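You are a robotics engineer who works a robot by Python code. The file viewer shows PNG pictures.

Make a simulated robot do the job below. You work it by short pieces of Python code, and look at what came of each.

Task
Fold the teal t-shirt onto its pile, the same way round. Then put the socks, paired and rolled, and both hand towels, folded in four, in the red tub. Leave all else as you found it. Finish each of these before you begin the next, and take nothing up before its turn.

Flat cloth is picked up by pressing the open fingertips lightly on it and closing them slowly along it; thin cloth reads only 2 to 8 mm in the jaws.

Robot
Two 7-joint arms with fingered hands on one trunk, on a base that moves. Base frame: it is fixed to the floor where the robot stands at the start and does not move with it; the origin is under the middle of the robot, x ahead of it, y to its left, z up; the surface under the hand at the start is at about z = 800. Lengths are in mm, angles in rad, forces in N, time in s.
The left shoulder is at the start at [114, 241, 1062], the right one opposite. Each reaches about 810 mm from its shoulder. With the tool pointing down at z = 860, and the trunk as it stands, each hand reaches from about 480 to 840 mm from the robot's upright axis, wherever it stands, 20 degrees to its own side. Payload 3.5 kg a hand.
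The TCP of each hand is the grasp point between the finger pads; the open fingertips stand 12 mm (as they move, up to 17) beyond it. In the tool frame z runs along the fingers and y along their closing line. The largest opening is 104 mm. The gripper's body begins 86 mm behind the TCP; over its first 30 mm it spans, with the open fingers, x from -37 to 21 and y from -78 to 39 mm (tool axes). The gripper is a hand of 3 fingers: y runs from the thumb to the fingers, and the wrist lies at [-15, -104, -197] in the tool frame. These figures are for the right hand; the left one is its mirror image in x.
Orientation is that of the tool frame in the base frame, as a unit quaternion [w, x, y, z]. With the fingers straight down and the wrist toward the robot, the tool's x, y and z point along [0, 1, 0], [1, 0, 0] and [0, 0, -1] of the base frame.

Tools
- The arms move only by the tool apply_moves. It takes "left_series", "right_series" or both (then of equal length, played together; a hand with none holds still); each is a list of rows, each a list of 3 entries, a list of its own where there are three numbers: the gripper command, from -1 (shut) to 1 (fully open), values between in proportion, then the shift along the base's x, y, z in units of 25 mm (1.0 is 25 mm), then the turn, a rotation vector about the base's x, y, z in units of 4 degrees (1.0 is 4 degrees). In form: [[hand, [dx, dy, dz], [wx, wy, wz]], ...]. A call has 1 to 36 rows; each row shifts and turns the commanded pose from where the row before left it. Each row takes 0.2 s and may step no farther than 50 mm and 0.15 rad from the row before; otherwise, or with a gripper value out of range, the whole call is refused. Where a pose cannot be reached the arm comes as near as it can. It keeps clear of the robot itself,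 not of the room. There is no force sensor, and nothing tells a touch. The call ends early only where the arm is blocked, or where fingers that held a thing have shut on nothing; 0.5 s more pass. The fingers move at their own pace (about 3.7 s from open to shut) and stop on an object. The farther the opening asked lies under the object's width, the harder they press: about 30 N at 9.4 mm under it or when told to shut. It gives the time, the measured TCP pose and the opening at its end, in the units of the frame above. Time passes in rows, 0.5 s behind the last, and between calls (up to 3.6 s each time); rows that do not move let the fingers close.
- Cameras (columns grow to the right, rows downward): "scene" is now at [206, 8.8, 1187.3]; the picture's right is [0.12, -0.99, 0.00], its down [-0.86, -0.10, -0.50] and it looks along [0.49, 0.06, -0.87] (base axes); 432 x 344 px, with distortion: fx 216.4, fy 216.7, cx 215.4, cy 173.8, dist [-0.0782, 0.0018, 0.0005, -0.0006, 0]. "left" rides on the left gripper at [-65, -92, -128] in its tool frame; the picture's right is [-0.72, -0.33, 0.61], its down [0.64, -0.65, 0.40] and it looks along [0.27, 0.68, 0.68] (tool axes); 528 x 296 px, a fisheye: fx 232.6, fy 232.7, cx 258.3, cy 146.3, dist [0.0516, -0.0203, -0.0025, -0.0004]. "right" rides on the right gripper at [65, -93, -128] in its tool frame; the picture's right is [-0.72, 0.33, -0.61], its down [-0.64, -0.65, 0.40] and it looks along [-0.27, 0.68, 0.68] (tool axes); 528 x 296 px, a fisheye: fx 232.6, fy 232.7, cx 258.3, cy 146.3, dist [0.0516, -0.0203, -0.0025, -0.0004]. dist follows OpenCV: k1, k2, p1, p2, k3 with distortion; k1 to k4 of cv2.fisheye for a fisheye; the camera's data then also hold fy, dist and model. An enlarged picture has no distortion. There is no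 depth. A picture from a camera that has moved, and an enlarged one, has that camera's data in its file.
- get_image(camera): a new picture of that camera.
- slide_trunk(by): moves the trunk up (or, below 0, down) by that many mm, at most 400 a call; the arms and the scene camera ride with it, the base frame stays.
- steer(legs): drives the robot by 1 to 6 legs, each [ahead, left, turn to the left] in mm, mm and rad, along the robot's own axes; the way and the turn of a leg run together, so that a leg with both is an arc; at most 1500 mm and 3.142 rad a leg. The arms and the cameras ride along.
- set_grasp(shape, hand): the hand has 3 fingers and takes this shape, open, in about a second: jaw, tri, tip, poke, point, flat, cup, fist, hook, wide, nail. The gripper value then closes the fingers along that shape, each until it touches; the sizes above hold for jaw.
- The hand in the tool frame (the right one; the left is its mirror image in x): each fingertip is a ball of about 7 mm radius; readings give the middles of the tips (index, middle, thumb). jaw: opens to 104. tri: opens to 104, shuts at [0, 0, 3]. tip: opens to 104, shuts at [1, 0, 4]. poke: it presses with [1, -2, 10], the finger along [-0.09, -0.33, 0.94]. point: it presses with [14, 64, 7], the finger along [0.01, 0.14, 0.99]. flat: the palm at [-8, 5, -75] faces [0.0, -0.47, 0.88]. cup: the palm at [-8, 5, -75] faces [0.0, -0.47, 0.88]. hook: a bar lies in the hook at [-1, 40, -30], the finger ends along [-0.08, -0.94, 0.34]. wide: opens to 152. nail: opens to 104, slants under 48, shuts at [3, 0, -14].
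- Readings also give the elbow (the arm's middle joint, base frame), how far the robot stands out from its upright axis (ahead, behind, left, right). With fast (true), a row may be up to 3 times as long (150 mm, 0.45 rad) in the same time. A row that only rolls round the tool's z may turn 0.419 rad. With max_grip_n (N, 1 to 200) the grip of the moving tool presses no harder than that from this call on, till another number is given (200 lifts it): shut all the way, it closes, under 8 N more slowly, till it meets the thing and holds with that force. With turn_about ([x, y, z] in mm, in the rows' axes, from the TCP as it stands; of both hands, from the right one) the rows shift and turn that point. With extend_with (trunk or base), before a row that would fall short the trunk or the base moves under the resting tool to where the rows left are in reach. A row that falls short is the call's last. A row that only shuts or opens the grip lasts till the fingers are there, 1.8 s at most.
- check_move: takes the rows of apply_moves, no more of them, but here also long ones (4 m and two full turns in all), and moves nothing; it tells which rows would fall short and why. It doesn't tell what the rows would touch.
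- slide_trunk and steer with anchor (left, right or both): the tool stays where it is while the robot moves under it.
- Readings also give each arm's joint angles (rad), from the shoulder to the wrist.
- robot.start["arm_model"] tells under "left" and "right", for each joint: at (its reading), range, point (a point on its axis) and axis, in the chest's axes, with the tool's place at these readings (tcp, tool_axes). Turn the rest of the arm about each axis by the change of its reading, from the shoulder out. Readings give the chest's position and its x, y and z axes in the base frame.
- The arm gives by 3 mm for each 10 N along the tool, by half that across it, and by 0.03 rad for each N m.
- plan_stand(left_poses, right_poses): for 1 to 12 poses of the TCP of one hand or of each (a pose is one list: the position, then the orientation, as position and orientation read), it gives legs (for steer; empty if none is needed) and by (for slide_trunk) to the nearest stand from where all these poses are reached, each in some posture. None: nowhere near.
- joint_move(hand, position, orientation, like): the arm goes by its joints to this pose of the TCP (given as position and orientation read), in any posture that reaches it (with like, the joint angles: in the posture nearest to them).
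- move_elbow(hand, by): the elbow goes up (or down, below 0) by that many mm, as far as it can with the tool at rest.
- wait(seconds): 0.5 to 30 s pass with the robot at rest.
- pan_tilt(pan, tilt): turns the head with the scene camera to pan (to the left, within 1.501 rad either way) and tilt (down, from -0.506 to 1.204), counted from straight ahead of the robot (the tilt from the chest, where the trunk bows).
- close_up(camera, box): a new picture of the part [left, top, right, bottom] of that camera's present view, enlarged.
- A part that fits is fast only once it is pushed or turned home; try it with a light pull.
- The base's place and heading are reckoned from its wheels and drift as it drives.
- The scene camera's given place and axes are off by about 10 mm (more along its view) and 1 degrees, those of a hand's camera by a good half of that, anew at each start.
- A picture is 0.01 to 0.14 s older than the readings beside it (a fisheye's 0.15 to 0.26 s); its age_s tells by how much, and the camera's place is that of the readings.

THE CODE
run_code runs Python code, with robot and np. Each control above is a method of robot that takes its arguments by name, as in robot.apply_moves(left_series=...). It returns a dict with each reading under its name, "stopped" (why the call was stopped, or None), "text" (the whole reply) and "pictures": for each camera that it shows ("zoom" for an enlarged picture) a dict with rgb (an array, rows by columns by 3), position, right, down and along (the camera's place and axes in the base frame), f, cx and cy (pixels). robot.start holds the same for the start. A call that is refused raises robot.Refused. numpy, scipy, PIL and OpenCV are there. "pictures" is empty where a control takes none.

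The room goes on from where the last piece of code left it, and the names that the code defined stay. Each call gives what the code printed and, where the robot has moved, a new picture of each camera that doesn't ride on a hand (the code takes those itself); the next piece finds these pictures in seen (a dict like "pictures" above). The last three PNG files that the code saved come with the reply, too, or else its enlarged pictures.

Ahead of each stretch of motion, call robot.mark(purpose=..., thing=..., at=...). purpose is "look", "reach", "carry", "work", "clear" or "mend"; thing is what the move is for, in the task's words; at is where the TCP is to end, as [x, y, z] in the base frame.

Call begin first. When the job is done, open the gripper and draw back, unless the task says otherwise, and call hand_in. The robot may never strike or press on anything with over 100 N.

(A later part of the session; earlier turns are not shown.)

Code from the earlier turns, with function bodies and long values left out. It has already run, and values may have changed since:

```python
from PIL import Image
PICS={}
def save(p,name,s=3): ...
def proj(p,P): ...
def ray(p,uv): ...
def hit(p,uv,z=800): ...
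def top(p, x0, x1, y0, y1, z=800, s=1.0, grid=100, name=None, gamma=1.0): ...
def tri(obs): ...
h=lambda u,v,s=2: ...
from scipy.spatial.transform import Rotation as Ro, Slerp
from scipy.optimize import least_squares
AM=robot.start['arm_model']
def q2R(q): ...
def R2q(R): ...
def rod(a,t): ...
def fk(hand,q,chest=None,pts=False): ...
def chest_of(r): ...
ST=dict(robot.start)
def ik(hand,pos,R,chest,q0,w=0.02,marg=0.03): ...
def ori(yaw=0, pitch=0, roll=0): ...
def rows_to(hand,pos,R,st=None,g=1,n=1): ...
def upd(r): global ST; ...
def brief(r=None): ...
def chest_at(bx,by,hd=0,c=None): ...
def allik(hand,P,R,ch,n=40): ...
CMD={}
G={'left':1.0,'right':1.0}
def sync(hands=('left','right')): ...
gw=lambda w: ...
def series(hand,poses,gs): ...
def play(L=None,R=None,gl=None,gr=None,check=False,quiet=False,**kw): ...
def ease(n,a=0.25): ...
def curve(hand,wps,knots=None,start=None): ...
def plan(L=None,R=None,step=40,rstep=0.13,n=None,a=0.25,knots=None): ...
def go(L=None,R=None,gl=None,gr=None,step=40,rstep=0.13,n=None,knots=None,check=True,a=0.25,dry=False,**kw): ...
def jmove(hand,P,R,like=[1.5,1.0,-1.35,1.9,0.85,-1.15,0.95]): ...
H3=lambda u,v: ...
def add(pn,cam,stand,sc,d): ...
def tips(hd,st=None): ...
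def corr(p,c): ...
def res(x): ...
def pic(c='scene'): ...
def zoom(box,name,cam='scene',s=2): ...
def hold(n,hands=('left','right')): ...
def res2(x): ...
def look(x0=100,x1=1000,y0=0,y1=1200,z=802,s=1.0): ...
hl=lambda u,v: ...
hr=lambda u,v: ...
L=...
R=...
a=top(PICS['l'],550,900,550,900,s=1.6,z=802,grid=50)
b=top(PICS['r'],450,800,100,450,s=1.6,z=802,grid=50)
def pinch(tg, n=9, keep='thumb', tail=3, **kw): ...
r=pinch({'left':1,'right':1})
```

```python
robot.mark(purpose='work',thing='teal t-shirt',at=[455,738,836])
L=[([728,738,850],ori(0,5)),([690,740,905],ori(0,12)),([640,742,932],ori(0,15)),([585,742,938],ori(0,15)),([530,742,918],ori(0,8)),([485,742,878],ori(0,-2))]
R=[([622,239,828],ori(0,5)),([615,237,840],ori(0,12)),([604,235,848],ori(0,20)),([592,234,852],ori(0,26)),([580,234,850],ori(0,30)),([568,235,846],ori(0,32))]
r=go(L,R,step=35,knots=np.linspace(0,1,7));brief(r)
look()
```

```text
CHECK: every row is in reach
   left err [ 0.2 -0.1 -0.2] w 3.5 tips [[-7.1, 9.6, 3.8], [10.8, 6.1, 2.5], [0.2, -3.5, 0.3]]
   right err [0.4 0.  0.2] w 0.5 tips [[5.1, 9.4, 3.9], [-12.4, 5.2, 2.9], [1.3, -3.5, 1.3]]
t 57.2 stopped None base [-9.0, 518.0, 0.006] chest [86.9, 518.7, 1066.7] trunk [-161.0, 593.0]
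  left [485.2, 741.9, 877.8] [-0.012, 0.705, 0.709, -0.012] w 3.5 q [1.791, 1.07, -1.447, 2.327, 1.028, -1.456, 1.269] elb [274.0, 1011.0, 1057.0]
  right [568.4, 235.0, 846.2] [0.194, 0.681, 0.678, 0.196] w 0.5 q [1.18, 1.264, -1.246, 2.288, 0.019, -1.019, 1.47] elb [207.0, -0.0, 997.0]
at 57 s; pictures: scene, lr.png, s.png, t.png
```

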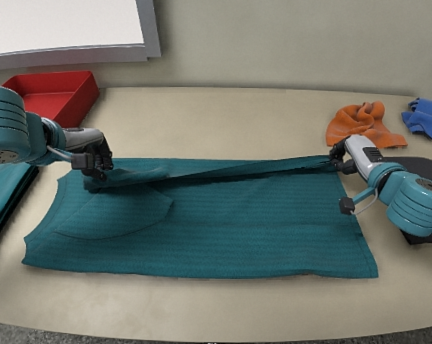

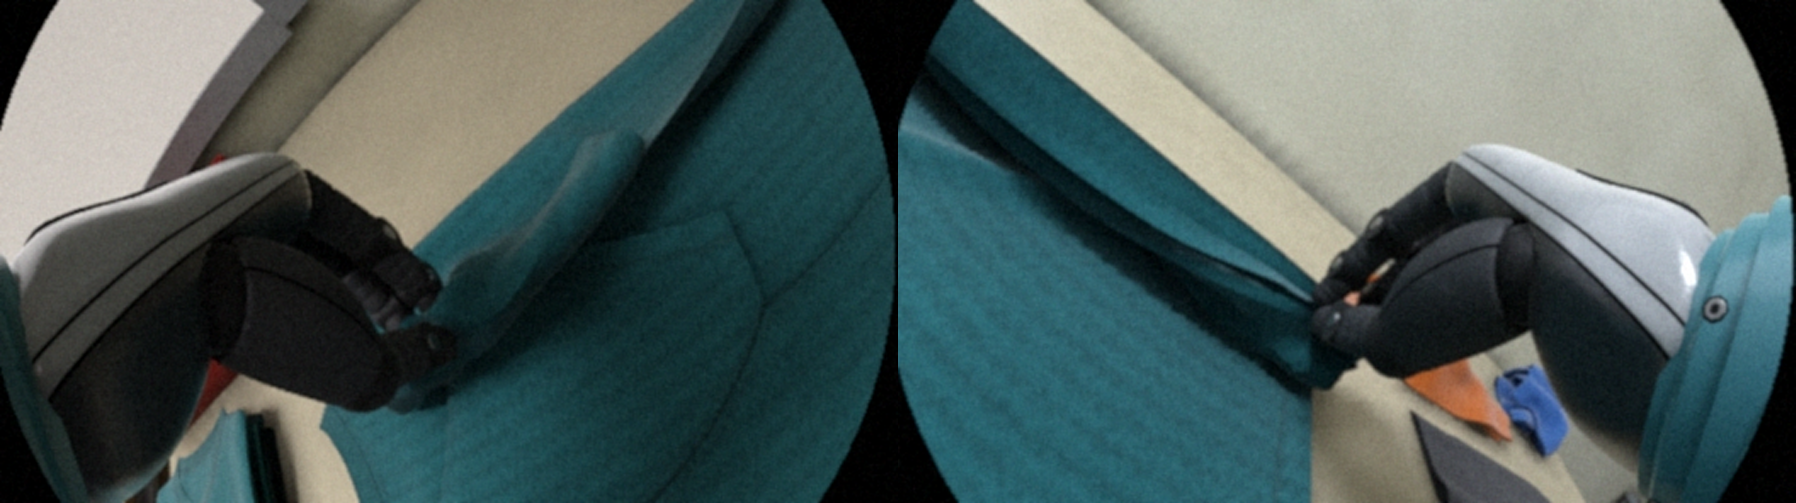

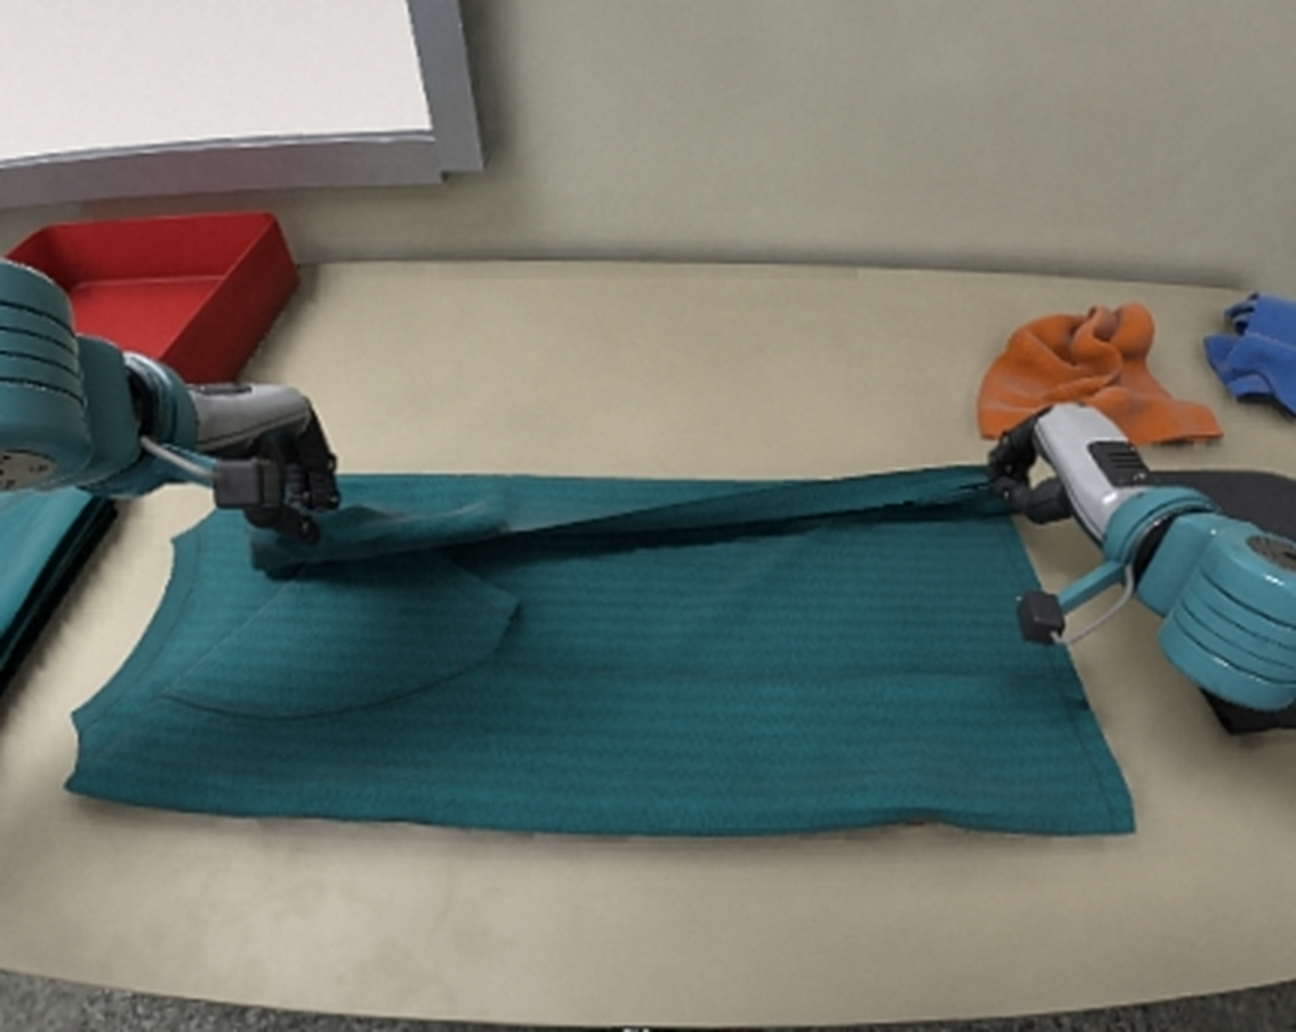

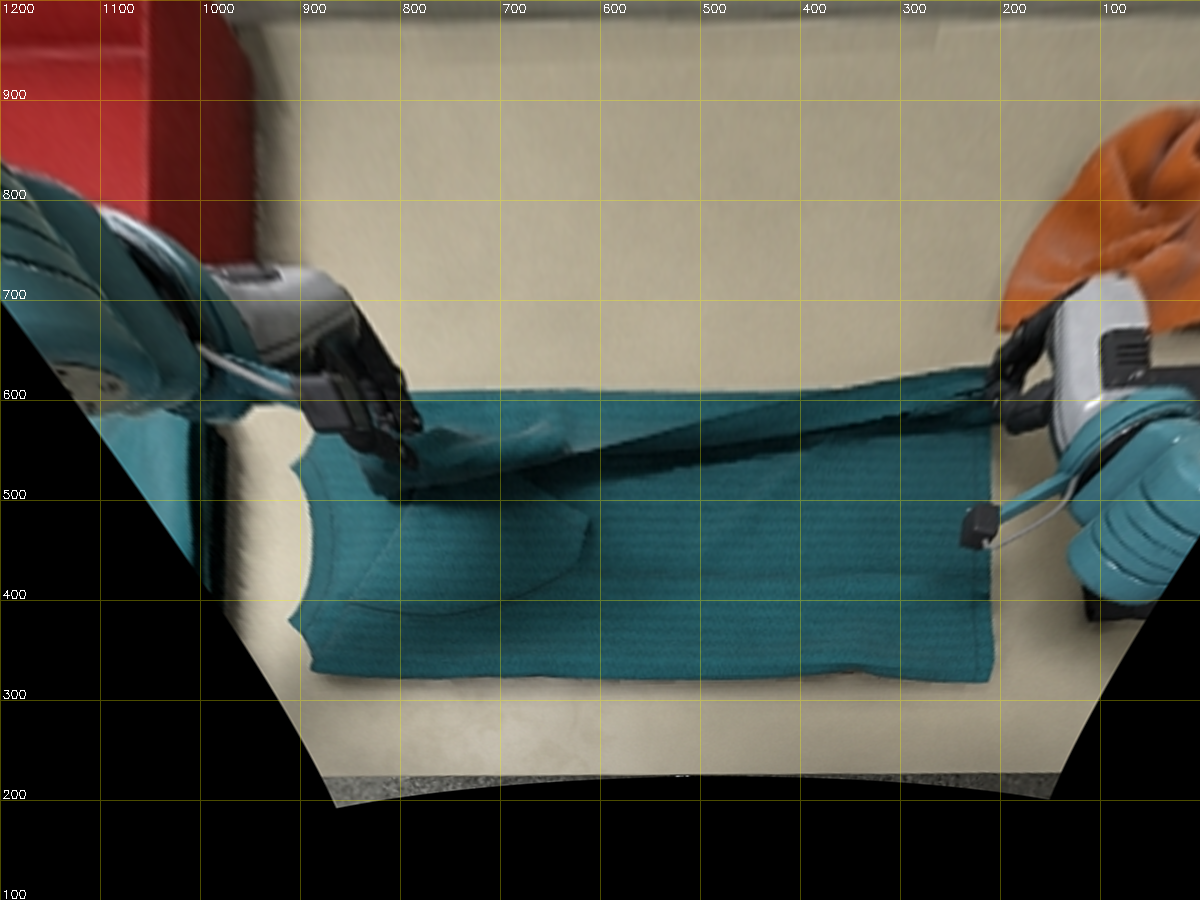

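```python
r=go([([462,741,858],ori(0,-8)),([444,740,838],ori(0,-12))],[([556,236,843],ori(0,24)),([545,238,836],ori(0,14))],step=16)
play(*hold(7),gl=gw(66),gr=gw(60))
look();zoom([40,130,190,230],'za',s=2);zoom([240,120,380,220],'zb',s=2)
```

```text
CHECK: every row is in reach
   left err [ 0.3  0.2 -0.4] w 3.5 tips [[-7.1, 9.6, 3.8], [10.8, 6.1, 2.5], [0.2, -3.5, 0.3]]
   right err [0.5 0.2 0.3] w 0.2 tips [[5.1, 9.4, 3.9], [-12.4, 5.2, 2.9], [1.3, -3.5, 1.3]]
   left err [ 0.4  0.1 -0.2] w 65.5 tips [[-6.2, 39.6, 3.3], [10.6, 40.5, 3.7], [0.0, -42.1, 3.6]]
   right err [0.5 0.2 0.3] w 60.0 tips [[5.1, 36.4, 3.8], [-11.1, 37.5, 4.3], [0.0, -38.2, 2.5]]
at 61 s; pictures: scene, t.png, za.png, zb.png
```

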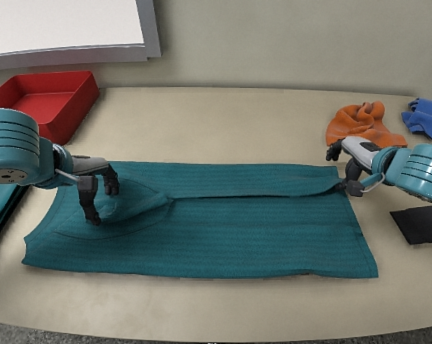

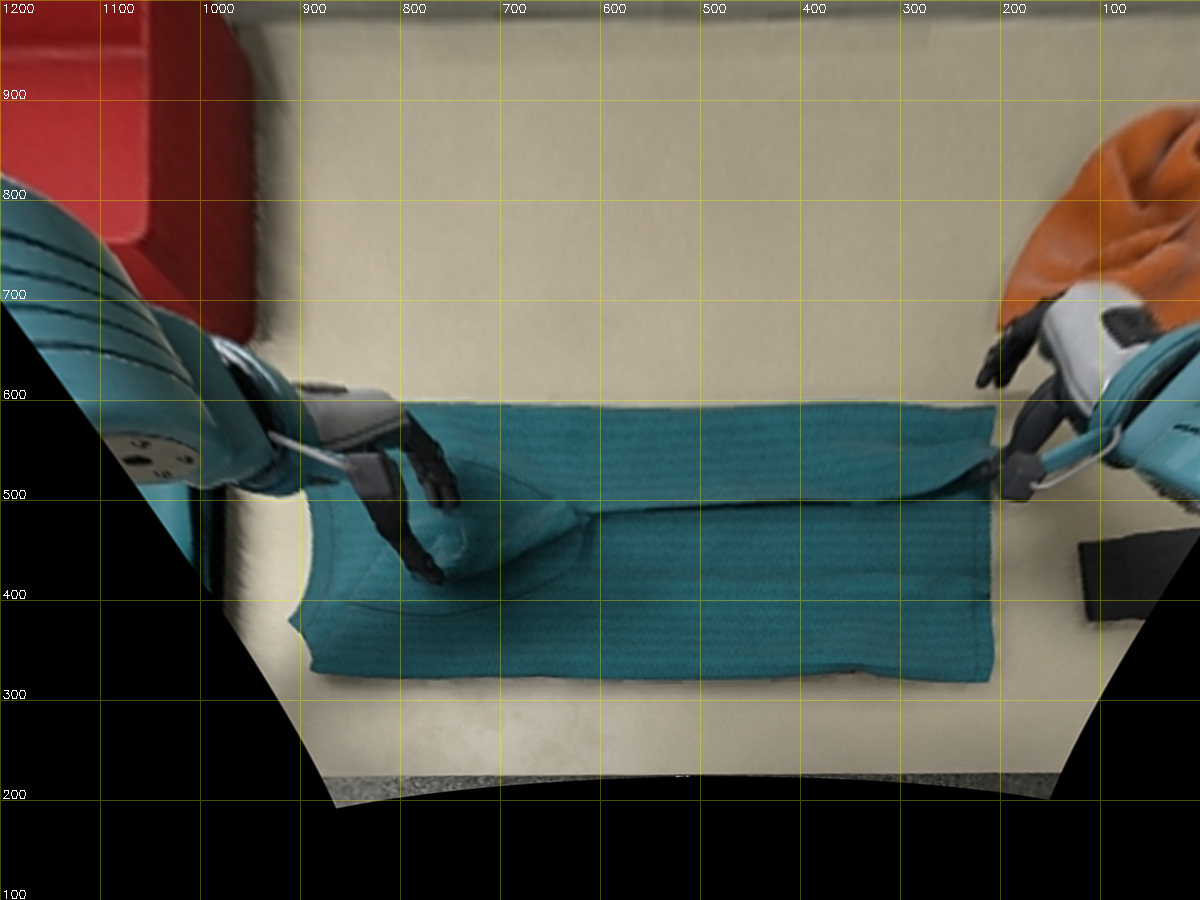

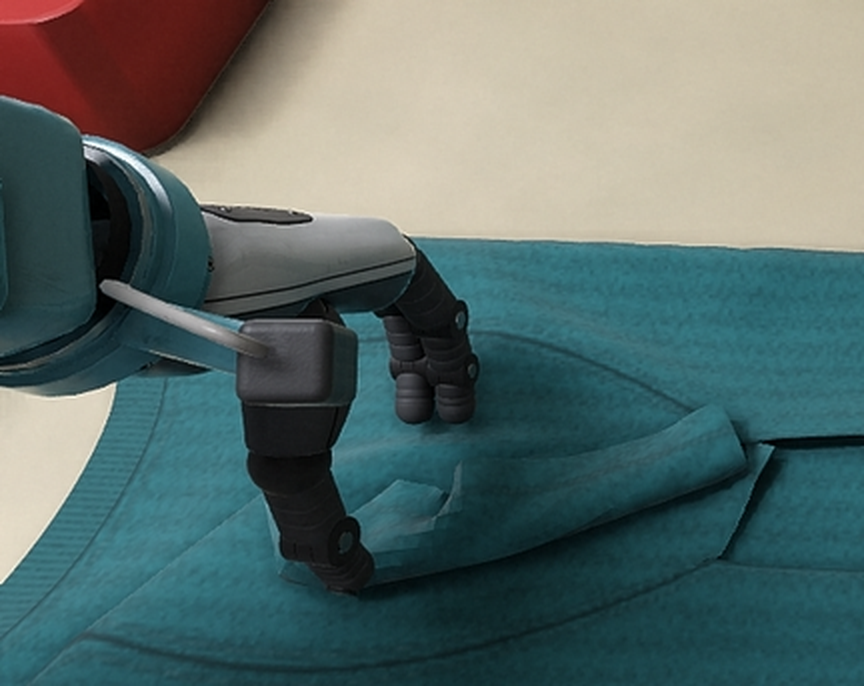

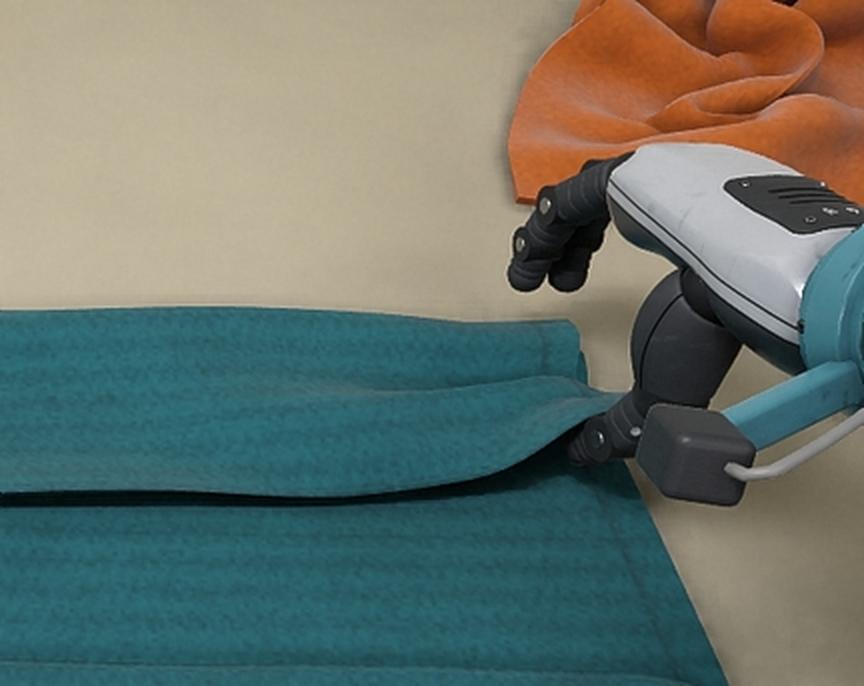

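```python
robot.mark(purpose='work',thing='teal t-shirt',at=[355,722,850])
L=[([442,728,835],ori(0,-16)),([405,722,839],ori(0,-23)),([372,722,845],ori(0,-29)),([356,722,858],ori(0,-30)),([385,715,905],ori(0,-24))]
R=[([522,238,834],ori(0,6)),([495,238,833],ori(0,-4)),([470,238,830],ori(0,-10)),([458,238,842],ori(0,-12)),([455,240,890],ori(0,-12))]
r=go(L,R,step=24,knots=[0,0.14,0.36,0.58,0.72,1]);brief(r)
look()
```

```text
CHECK: every row is in reach
   left err [-1.  -0.2 -0.7] w 65.5 tips [[-6.2, 39.6, 3.3], [10.6, 40.5, 3.7], [0.0, -42.1, 3.6]]
   right err [ 0.5 -0.1  0.5] w 60.0 tips [[5.1, 36.4, 3.8], [-11.1, 37.5, 4.3], [0.0, -38.2, 2.5]]
t 64.5 stopped None base [-9.0, 518.0, 0.006] chest [86.4, 518.7, 1067.7] trunk [-161.0, 593.0]
  left [384.0, 714.8, 904.3] [-0.146, 0.693, 0.69, -0.147] w 65.5 q [1.885, 0.983, -1.354, 2.367, 1.546, -1.682, 1.363] elb [294.0, 996.0, 1077.0]
  right [455.5, 239.9, 890.5] [-0.075, 0.704, 0.703, -0.073] w 60.0 q [1.574, 1.223, -1.107, 2.279, 1.269, -1.564, 1.009] elb [234.0, 4.0, 1042.0]
at 65 s; pictures: scene, lr.png, s.png, t.png
```

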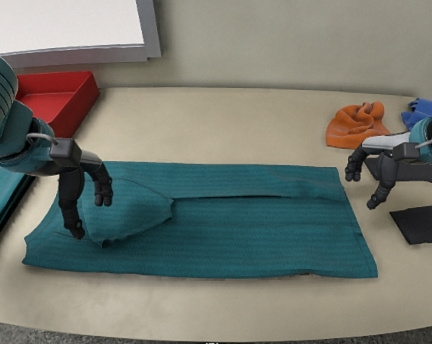

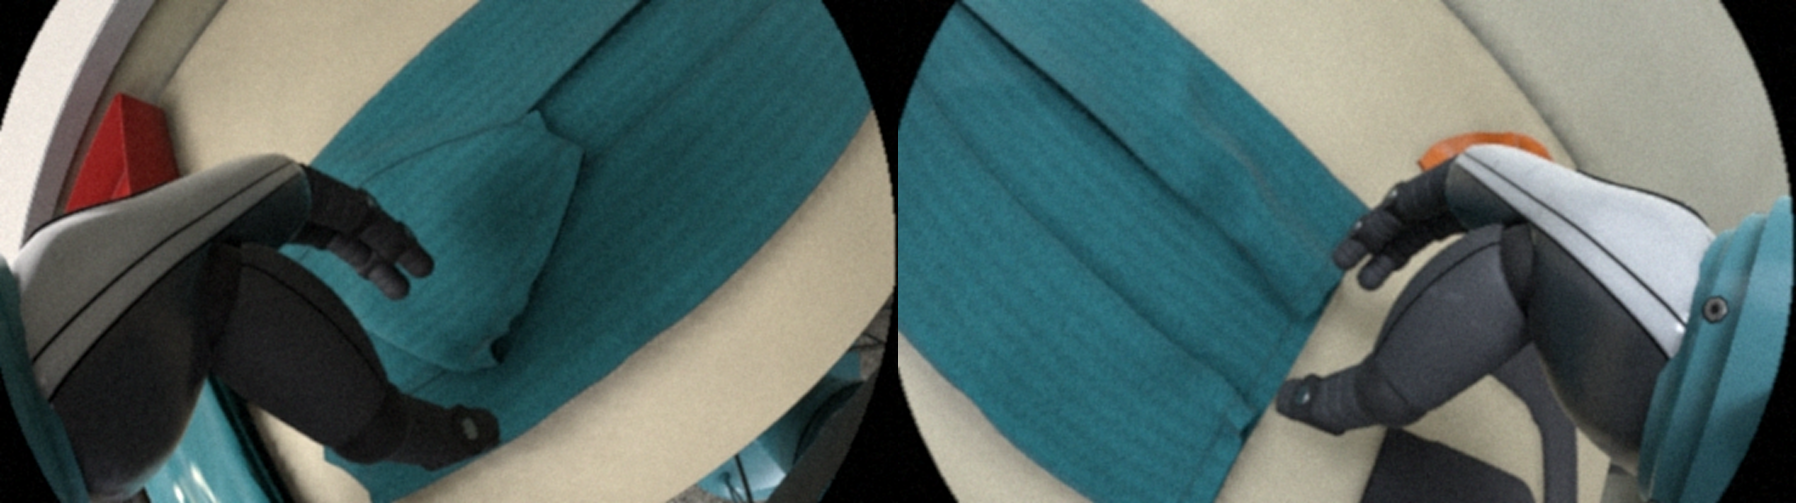

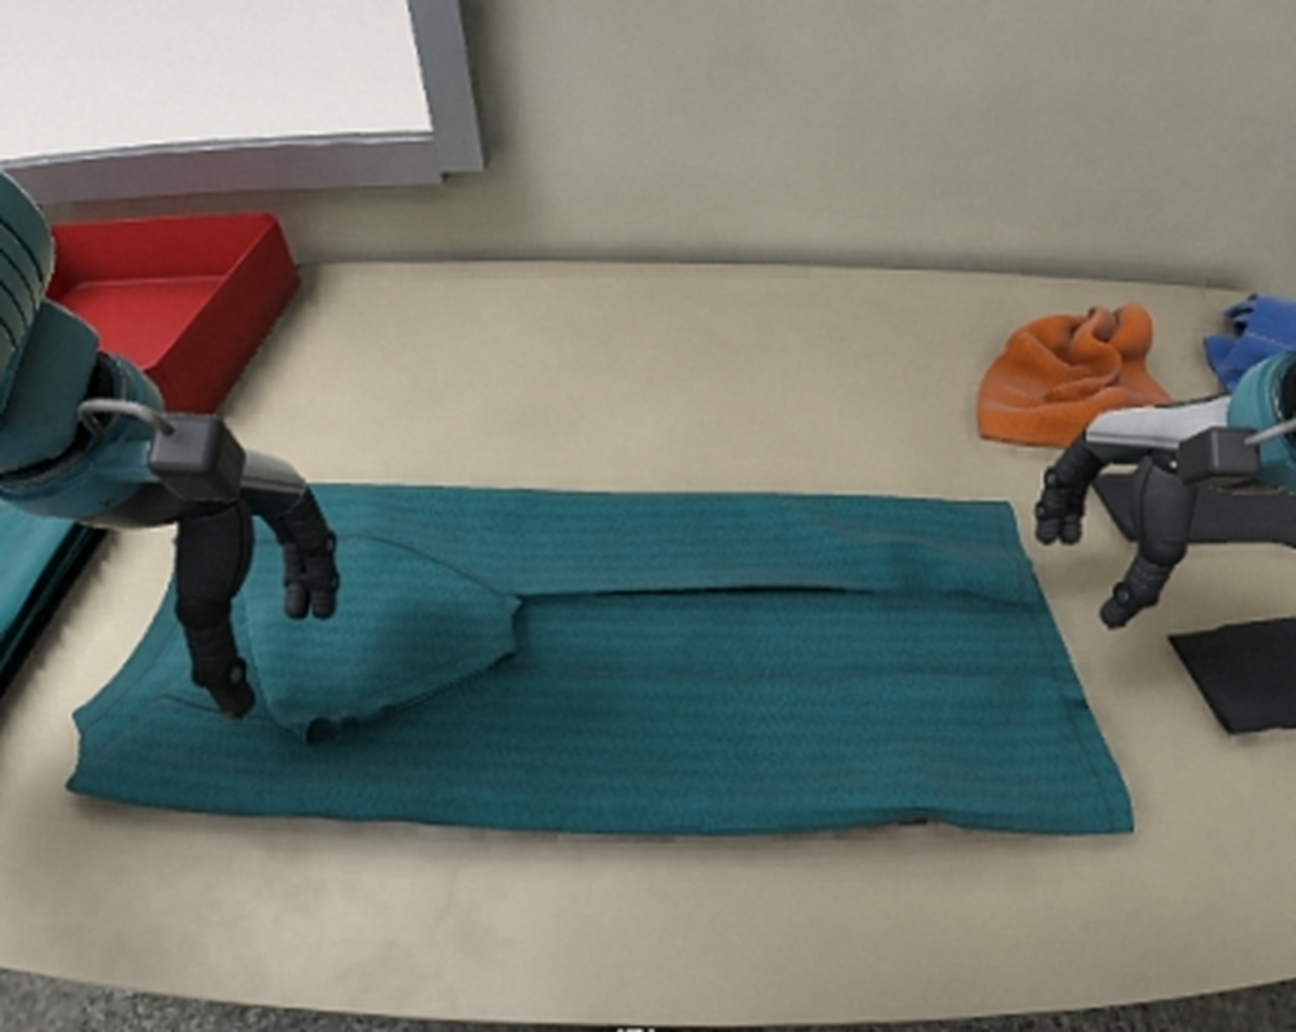

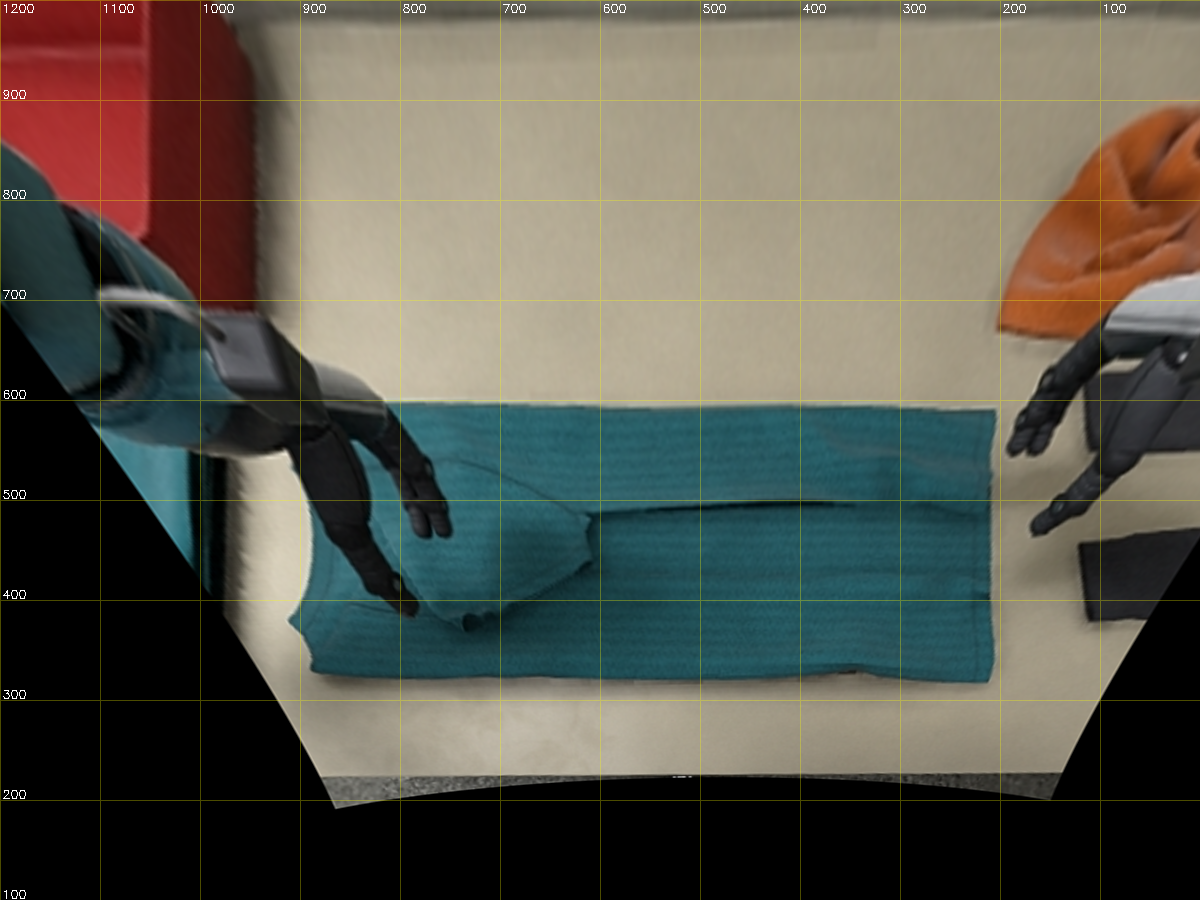

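```python
def rel_chest():
    bx,by,hd=ST['robot x, y, heading'];cp,cA=chest_of(ST);Rz=Ro.from_euler('z',-hd).as_matrix()
    return Rz@(cp-[bx,by,0]),(Rz@cA.T).T
def simseq(hand,seq,q=None,c=None):
    q=np.array(q if q is not None else ST[hand+'_joint angles']);rg=np.array(AM[hand]['range'])
    for base,P,R in seq:
        ch=chest_at(*base,c=c or rel_chest())
        q,e,er=ik(hand,np.array(P,float),R,ch,q,w=0.05)
        pts=fk(hand,q,ch,True)[2]
        print(hand,np.round(base,2),P,'q',q.round(2),'e',round(e,1),'mg',np.minimum(q-rg[:,0],rg[:,1]-q).min().round(2),'elb',pts[3].round(),'wr',pts[5].round())
b1=(-60,400,0);b2=(-60,660,0);b3=(-20,950,-0.8)
simseq('left',[(b1,[500,450,900],ori(-45)),(b1,[557,250,812],ori(-90)),(b1,[557,430,1010],ori(-90,10)),(b2,[557,690,1010],ori(-90,15)),(b2,[557,812,840],ori(-90,25)),(b2,[557,870,840],ori(-90,-10)),(b3,[557,600,815],ori(-90,-10)),(b3,[557,700,1150],ori(-90,10))])
simseq('right',[(b1,[400,200,900],ori(45)),(b1,[355,250,812],ori(90)),(b1,[355,430,1010],ori(90,-10)),(b2,[355,690,1010],ori(90,-15)),(b2,[355,812,840],ori(90,-20)),(b2,[355,870,840],ori(90,10)),(b3,[355,600,900],ori(0,0)),(b3,[355,600,900],ori(-45,0)),(b3,[355,600,815],ori(-90,-10)),(b3,[355,700,1150],ori(-90,10))])
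```

```text
left [-60 400   0] [500, 450, 900] q [ 1.8   0.59 -1.4   1.84  1.28 -1.14  0.5 ] e 0.0 mg 0.67 elb [ 321.  786. 1056.] wr [ 437.  535. 1097.]
left [-60 400   0] [557, 250, 812] q [ 1.7  -0.37 -1.38  0.28  1.85 -1.14 -1.06] e 7.2 mg 0.03 elb [ 324.  505. 1032.] wr [ 562.  360. 1009.]
left [-60 400   0] [557, 430, 1010] q [ 1.9   0.31 -1.19  1.    2.02 -1.39 -0.84] e 0.1 mg 0.62 elb [ 349.  707. 1091.] wr [ 572.  567. 1186.]
left [-60 660   0] [557, 690, 1010] q [ 1.85  0.35 -1.15  1.04  2.05 -1.35 -0.86] e 0.0 mg 0.66 elb [ 347.  979. 1078.] wr [ 572.  842. 1173.]
left [-60 660   0] [557, 812, 840] q [ 1.42  0.61 -1.03  1.04  2.18 -1.32 -1.36] e 0.0 mg 0.68 elb [ 300. 1054.  970.] wr [572. 990. 975.]
left [-60 660   0] [557, 870, 840] q [ 1.67  0.61 -1.28  1.15  1.78 -1.45 -1.06] e 0.0 mg 0.55 elb [ 316. 1049. 1026.] wr [ 572.  939. 1052.]
left [-2.0e+01  9.5e+02 -8.0e-01] [557, 600, 815] q [ 1.62  0.57 -1.32  1.27  1.41 -1.18 -0.11] e 0.0 mg 0.83 elb [ 517.  943. 1012.] wr [ 572.  669. 1027.]
left [-2.0e+01  9.5e+02 -8.0e-01] [557, 700, 1150] q [ 2.08  0.84 -0.99  1.45  1.73 -1.53 -0.06] e 0.0 mg 0.48 elb [ 528. 1032. 1130.] wr [ 572.  837. 1326.]
right [-60 400   0] [400, 200, 900] q [ 1.5   1.19 -1.05  2.31  1.42 -1.19  0.32] e 0.0 mg 0.2 elb [ 187. -111. 1031.] wr [ 337.  116. 1097.]
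right [-60 400   0] [355, 250, 812] q [ 1.3   1.03 -1.13  2.18  1.65 -1.13 -0.55] e 0.0 mg 0.34 elb [214. -85. 981.] wr [ 370.  146. 1009.]
right [-60 400   0] [355, 430, 1010] q [ 1.97  0.27 -1.17  1.79  1.79 -1.49  0.02] e 0.0 mg 0.52 elb [ 349.  105. 1111.] wr [ 370.  361. 1222.]
right [-60 660   0] [355, 690, 1010] q [ 2.01  0.21 -1.21  1.74  1.8  -1.55  0.02] e 0.0 mg 0.46 elb [ 349.  381. 1123.] wr [ 370.  640. 1228.]
right [-60 660   0] [355, 812, 840] q [ 1.79 -0.18 -1.52  1.4   1.51 -1.32  0.02] e 0.0 mg 0.22 elb [ 346.  503. 1050.] wr [ 370.  781. 1061.]
right [-60 660   0] [355, 870, 840] q [ 1.57 -0.03 -1.44  1.59  1.29 -0.89  0.01] e 0.0 mg 0.37 elb [345. 456. 986.] wr [ 370.  733. 1016.]
right [-2.0e+01  9.5e+02 -8.0e-01] [355, 600, 900] q [ 1.73  0.39 -1.33  1.91  1.12 -1.29  0.71] e 0.0 mg 0.61 elb [  24.  431. 1038.] wr [ 251.  585. 1097.]
right [-2.0e+01  9.5e+02 -8.0e-01] [355, 600, 900] q [ 1.76  0.18 -1.38  1.89  0.9  -1.79  1.55] e 0.0 mg 0.22 elb [  79.  466. 1045.] wr [ 270.  663. 1097.]
right [-2.0e+01  9.5e+02 -8.0e-01] [355, 600, 815] q [ 1.63  0.   -1.45  1.55  0.98 -1.98  2.19] e 0.0 mg 0.03 elb [ 113.  507. 1003.] wr [ 340.  669. 1027.]
right [-2.0e+01  9.5e+02 -8.0e-01] [355, 700, 1150] q [ 2.86 -0.37 -1.74  1.07  1.92 -1.98  1.97] e 9.8 mg 0.03 elb [  86.  690. 1291.] wr [ 327.  830. 1325.]
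at 65 s; pictures: none, as the robot has not moved
```

```python
c=rel_chest()
def margin(hand,base,P,R,q0=[1.6,0.5,-1.35,1.7,1.0,-1.4,1.0],c=c):
    ch=chest_at(*base,c=c);rg=np.array(AM[hand]['range'])
    q,e,er=ik(hand,np.array(P,float),R,ch,np.array(q0),w=0.05,marg=0.12)
    return round(e+300*er,1),q
for bx,by,hd in [(-20,950,-1.0),(-20,1000,-1.2),(-20,1050,-1.2),(0,1100,-1.3),(-20,1050,-1.4),(-20,1150,-1.57),(0,1100,-1.57),(-20,1000,-1.57)]:
    o=[]
    for hand,xx in [('left',557),('right',355)]:
        for P,R in [([xx,600,815],ori(-90,-8)),([xx,650,1000],ori(-90,10)),([xx,720,1190],ori(-90,30))]:
            e,q=margin(hand,(bx,by,hd),P,R);o.append((e,q[[1,3,5]].round(1).tolist()))
    print(bx,by,hd,o)
```

```text
-20 950 -1.0 [(np.float64(0.1), [1.0, 1.6, -1.2]), (np.float64(0.1), [1.3, 1.8, -1.2]), (np.float64(0.1), [1.4, 1.7, -1.3]), (np.float64(6.6), [-0.3, 1.3, -1.8]), (np.float64(75.1), [-0.3, 1.5, -1.9]), (np.float64(161.0), [-0.3, 1.4, -1.9])]
-20 1000 -1.2 [(np.float64(0.1), [1.2, 1.6, -1.1]), (np.float64(0.1), [1.5, 1.8, -1.1]), (np.float64(0.1), [1.6, 1.8, -1.3]), (np.float64(78.0), [-0.3, 1.3, -1.6]), (np.float64(123.2), [-0.3, 1.5, -1.7]), (np.float64(175.1), [-0.3, 1.4, -1.8])]
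-20 1050 -1.2 [(np.float64(0.1), [1.0, 1.4, -1.1]), (np.float64(0.1), [1.3, 1.7, -1.2]), (np.float64(0.1), [1.4, 1.7, -1.3]), (np.float64(67.4), [-0.3, 1.1, -1.6]), (np.float64(100.6), [-0.3, 1.4, -1.7]), (np.float64(150.8), [-0.3, 1.4, -1.7])]
0 1100 -1.3 [(np.float64(0.1), [1.0, 1.3, -1.1]), (np.float64(0.1), [1.4, 1.7, -1.2]), (np.float64(0.1), [1.5, 1.7, -1.3]), (np.float64(89.1), [-0.3, 1.1, -1.5]), (np.float64(105.1), [-0.3, 1.3, -1.6]), (np.float64(141.4), [-0.3, 1.4, -1.6])]
-20 1050 -1.4 [(np.float64(0.1), [1.4, 1.6, -1.0]), (np.float64(0.1), [1.7, 1.8, -1.1]), (np.float64(0.1), [1.7, 1.7, -1.4]), (np.float64(159.7), [-0.3, 1.3, -1.4]), (np.float64(181.7), [-0.3, 1.5, -1.5]), (np.float64(207.1), [-0.3, 1.5, -1.6])]
-20 1150 -1.57 [(np.float64(0.1), [1.4, 1.3, -1.0]), (np.float64(0.1), [1.7, 1.6, -1.1]), (np.float64(0.1), [1.7, 1.6, -1.4]), (np.float64(243.8), [-0.3, 1.2, -1.2]), (np.float64(235.7), [-0.3, 1.4, -1.3]), (np.float64(235.9), [-0.3, 1.4, -1.3])]
0 1100 -1.57 [(np.float64(0.1), [1.6, 1.6, -0.9]), (np.float64(0.1), [1.8, 1.8, -1.2]), (np.float64(0.1), [1.8, 1.7, -1.5]), (np.float64(214.3), [-0.3, 1.3, -1.3]), (np.float64(216.2), [-0.3, 1.5, -1.4]), (np.float64(218.4), [-0.3, 1.5, -1.4])]
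-20 1000 -1.57 [(np.float64(0.1), [1.9, 1.8, -0.9]), (np.float64(0.1), [2.1, 1.9, -1.4]), (np.float64(0.1), [1.9, 1.7, -1.8]), (np.float64(240.5), [-0.3, 1.5, -1.4]), (np.float64(255.9), [-0.3, 1.7, -1.3]), (np.float64(267.2), [-0.3, 1.6, -1.5])]
at 65 s; pictures: none, as the robot has not moved
```

```python
def bestmg(hand,base,P,R,c=c,q0=[1.6,0.3,-1.35,1.6,1.0,-1.5,1.5]):
    ch=chest_at(*base,c=c);rg=np.array(AM[hand]['range']);Rm=R.as_matrix();P=np.array(P,float)
    def f(q):
        p,Rt=fk(hand,q,ch);m=np.minimum(q-rg[:,0],rg[:,1]-q)
        return np.r_[p-P,300*Ro.from_matrix(Rt@Rm.T).as_rotvec(),6*np.maximum(0,0.5-m)**2]
    s=least_squares(f,np.array(q0,float),max_nfev=80);q=s.x
    return round(float(np.minimum(q-rg[:,0],rg[:,1]-q).min()),2),round(float(np.linalg.norm(s.fun[:6])),1),q
for hd in [-0.5,-0.7,-0.9]:
  for bx,by in [(-20,850),(-20,950),(-20,1050),(-100,950),(-100,850)]:
    a=bestmg('right',(bx,by,hd),[355,600,815],ori(-85,-5));b=bestmg('left',(bx,by,hd),[557,600,815],ori(-90,-5),q0=[1.6,.6,-1.3,1.3,1.4,-1.2,0])
    print(hd,bx,by,a[:2],a[2].round(2),b[:2])
```

```text
-0.5 -20 850 (0.23, 0.0) [ 2.32 -0.06 -2.15  1.91  1.68 -1.4   2.77] (0.81, 0.0)
-0.5 -20 950 (0.41, 0.0) [ 2.17  0.32 -2.08  1.97  1.42 -1.56  2.59] (0.4, 0.0)
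-0.5 -20 1050 (0.48, 0.0) [ 2.14  0.58 -2.09  1.91  1.27 -1.53  2.32] (0.05, 48.9)
-0.5 -100 950 (0.49, 0.0) [ 2.12  0.15 -2.07  1.58  1.45 -1.52  2.38] (0.16, 30.8)
-0.5 -100 850 (0.33, 0.0) [ 2.07 -0.07 -1.98  1.52  1.51 -1.63  2.53] (0.65, 0.0)
-0.7 -20 850 (0.23, 0.0) [ 2.04 -0.17 -1.88  1.67  1.45 -1.69  2.6 ] (0.91, 0.0)
-0.7 -20 950 (0.45, 0.0) [ 2.11  0.05 -2.    1.72  1.42 -1.54  2.43] (0.83, 0.0)
-0.7 -20 1050 (0.5, 0.0) [ 2.06  0.27 -1.99  1.65  1.28 -1.51  2.19] (0.17, 5.4)
-0.7 -100 950 (0.3, 0.0) [ 1.93 -0.1  -1.85  1.27  1.28 -1.64  2.16] (0.58, 0.0)
-0.7 -100 850 (0.08, 0.0) [ 1.89 -0.32 -1.78  1.21  1.28 -1.75  2.3 ] (0.87, 0.0)
-0.9 -20 850 (0.01, 0.0) [ 1.9  -0.39 -1.76  1.42  1.27 -1.78  2.38] (0.69, 0.0)
-0.9 -20 950 (0.23, 0.0) [ 1.93 -0.17 -1.8   1.45  1.24 -1.67  2.22] (0.92, 0.0)
-0.9 -20 1050 (0.39, 0.0) [ 1.91 -0.01 -1.8   1.36  1.17 -1.57  1.98] (0.85, 0.0)
-0.9 -100 950 (-0.04, 0.1) [ 1.74 -0.44 -1.61  0.86  0.97 -1.69  1.86] (0.91, 0.0)
-0.9 -100 850 (-0.24, 0.2) [ 1.72 -0.64 -1.61  0.81  0.98 -1.77  2.  ] (0.93, 0.0)
at 65 s; pictures: none, as the robot has not moved
```

```python
def drive(x,y,hd=0.0,**kw):
    bx,by,bh=ST['robot x, y, heading'];dh=hd-bh;d=np.array([x-bx,y-by])
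    # way and turn run together: arc
    v=Ro.from_euler('z',-(bh+dh/2)).apply([d[0],d[1],0])[:2]
    if abs(dh)>1e-3: v=v*(dh/2)/np.sin(dh/2)
    r=upd(robot.steer(legs=[[float(v[0]),float(v[1]),float(dh)]],**kw));sync()
    print('base',r['robot x, y, heading'],r['stopped'],'L',r['left_position'],r['left_grip_width'],'R',r['right_position'],r['right_grip_width']);return r
robot.mark(purpose='reach',thing='teal t-shirt',at=[557,255,812])
drive(-50,320,0)
r=go([([450,420,915],ori(-40,-8)),([555,258,868],ori(-88,1))],[([385,130,905],ori(40,-5)),([357,252,868],ori(88,1))],gl=gw(54),gr=gw(54));brief(r)
look(y0=-100,y1=1000)
a=top(PICS['l'],300,650,100,450,s=1.6,z=806,grid=50);b=top(PICS['r'],250,600,100,450,s=1.6,z=806,grid=50)
Image.fromarray(np.hstack([a,b])).save('tt.png')
```

```text
base [-50.2, 324.0, -0.004] None L [344.4, 515.1, 904.7] 65.5 R [411.2, 39.3, 890.3] 60.0
CHECK: every row is in reach
   left err [0.8 0.5 0.4] w 53.5 tips [[-6.7, 34.4, 2.9], [11.0, 34.2, 4.2], [0.4, -35.5, 2.6]]
   right err [0.  0.2 0. ] w 52.5 tips [[5.8, 34.8, 3.9], [-11.3, 34.4, 4.0], [0.1, -34.5, 2.9]]
t 70.3 stopped None base [-50.3, 321.4, -0.005] chest [44.6, 321.1, 1067.6] trunk [-162.0, 592.0]
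  left [555.8, 258.5, 868.4] [0.009, 1.0, 0.018, 0.0] w 53.5 q [1.682, 0.079, -1.241, 0.983, 1.686, -1.227, -0.717] elb [365.0, 557.0, 1025.0]
  right [357.0, 252.2, 868.0] [-0.002, 0.017, 1.0, 0.01] w 52.5 q [1.466, 0.775, -1.143, 2.21, 1.571, -1.201, -0.183] elb [285.0, -112.0, 989.0]
at 70 s; pictures: scene, s.png, t.png, tt.png
```

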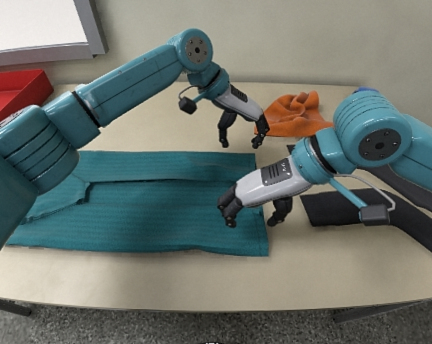

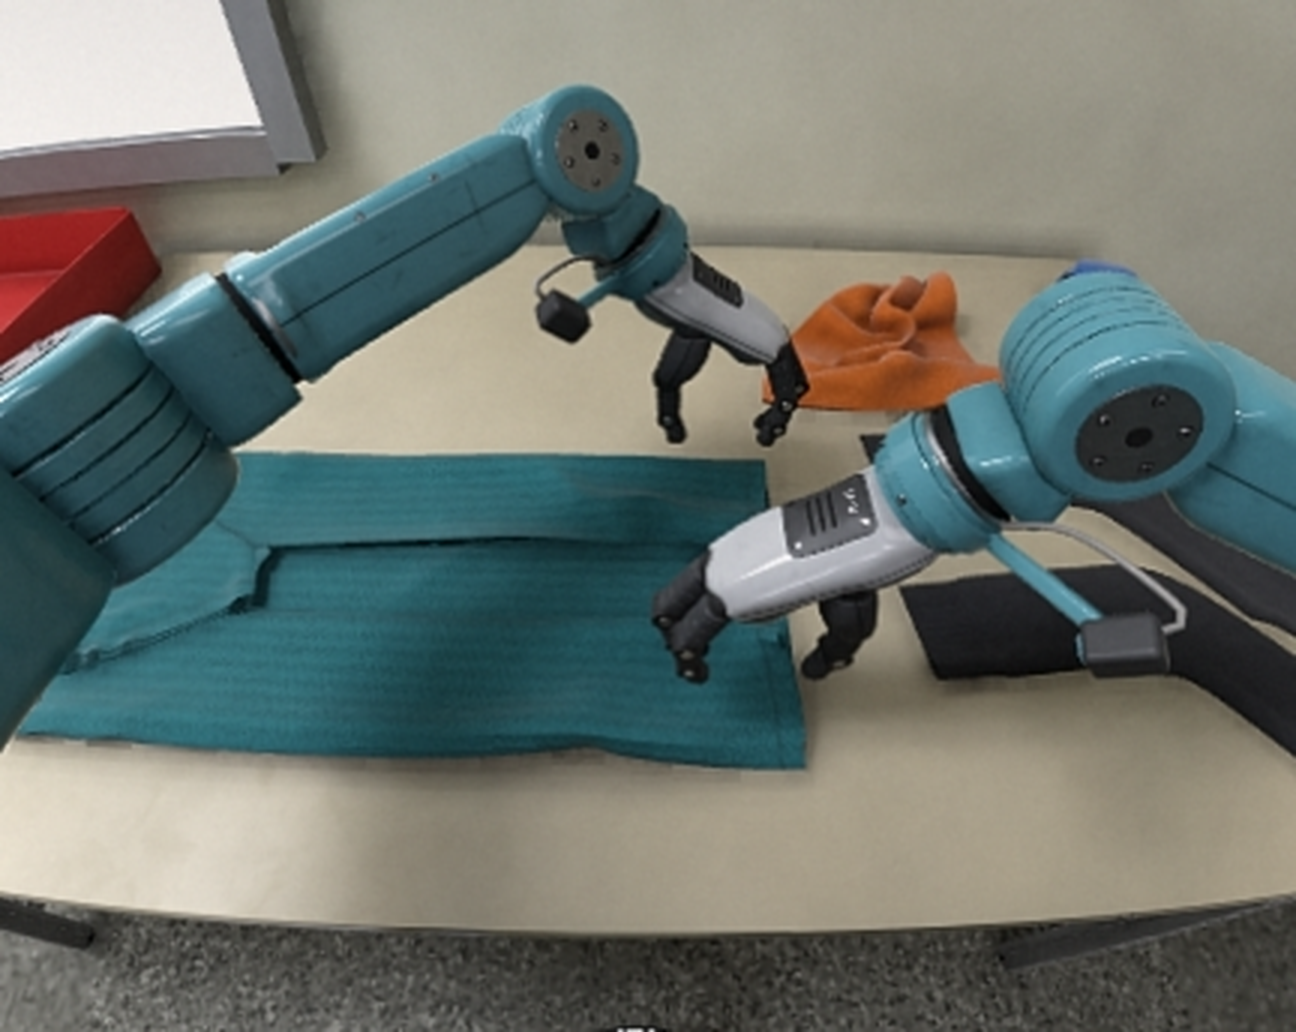

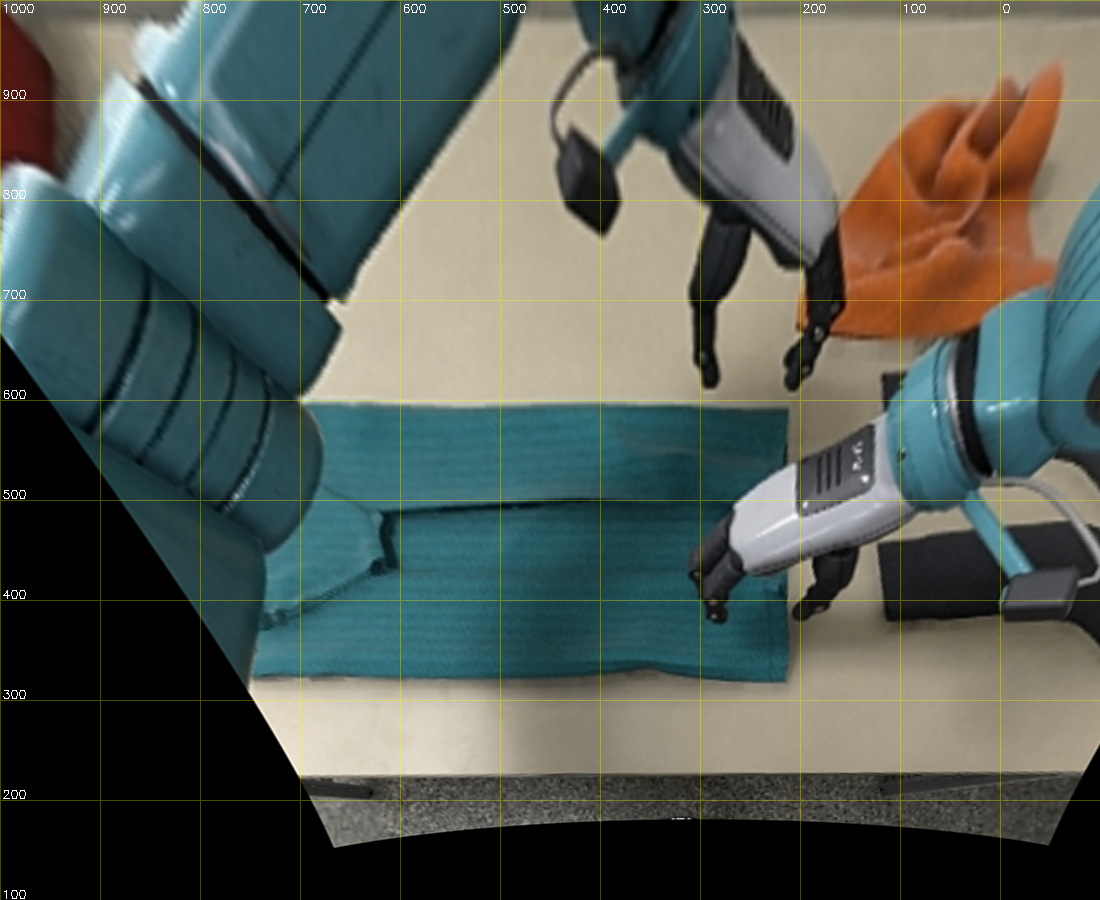

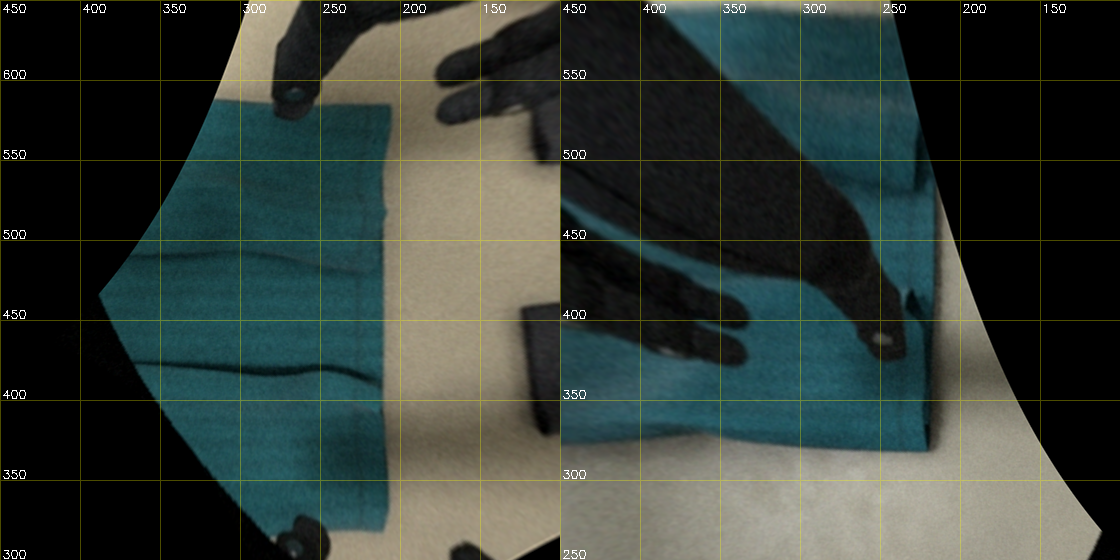

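```python
r=go([[555,258,835],([555,258,812.5],ori(-90,1))],[[357,257,835],([357,258,812.5],ori(90,1))],step=18)
r=pinch({'left':0,'right':0})
robot.mark(purpose='work',thing='teal t-shirt',at=[555,815,842])
r=go([[555,262,835],([555,285,880],ori(-90,4))],[[357,262,835],([357,285,880],ori(90,-4))],step=22)
look(y0=-100,y1=1000)
```

```text
CHECK: every row is in reach
   left err [1.1 0.4 3.2] w 53.8 tips [[-6.7, 34.4, 2.9], [11.0, 34.2, 4.2], [-0.6, -35.8, 2.8]]
   right err [-0.3 -0.1  3.4] w 52.8 tips [[5.8, 34.8, 3.9], [-11.5, 32.9, 4.5], [0.1, -34.5, 2.9]]
   left err [0.9 0.4 2.9] w 7.5 tips [[-7.3, 12.2, 4.0], [11.9, 8.7, 1.4], [-2.7, -6.1, 1.4]]
   right err [0.7 0.6 2.6] w 10.8 tips [[11.2, 10.8, 2.5], [-12.2, 13.2, 3.4], [3.1, -6.7, 0.8]]
CHECK: every row is in reach
   left err [0.7 0.  1.2] w 5.0 tips [[-5.9, 12.0, 4.5], [11.1, 8.8, 2.7], [-3.1, -5.5, 1.2]]
   right err [ 0.  -0.6  0.2] w 8.2 tips [[9.8, 10.4, 4.4], [-10.1, 13.3, 3.9], [2.4, -7.1, 1.1]]
at 78 s; pictures: scene, lr.png, s.png, t.png
```

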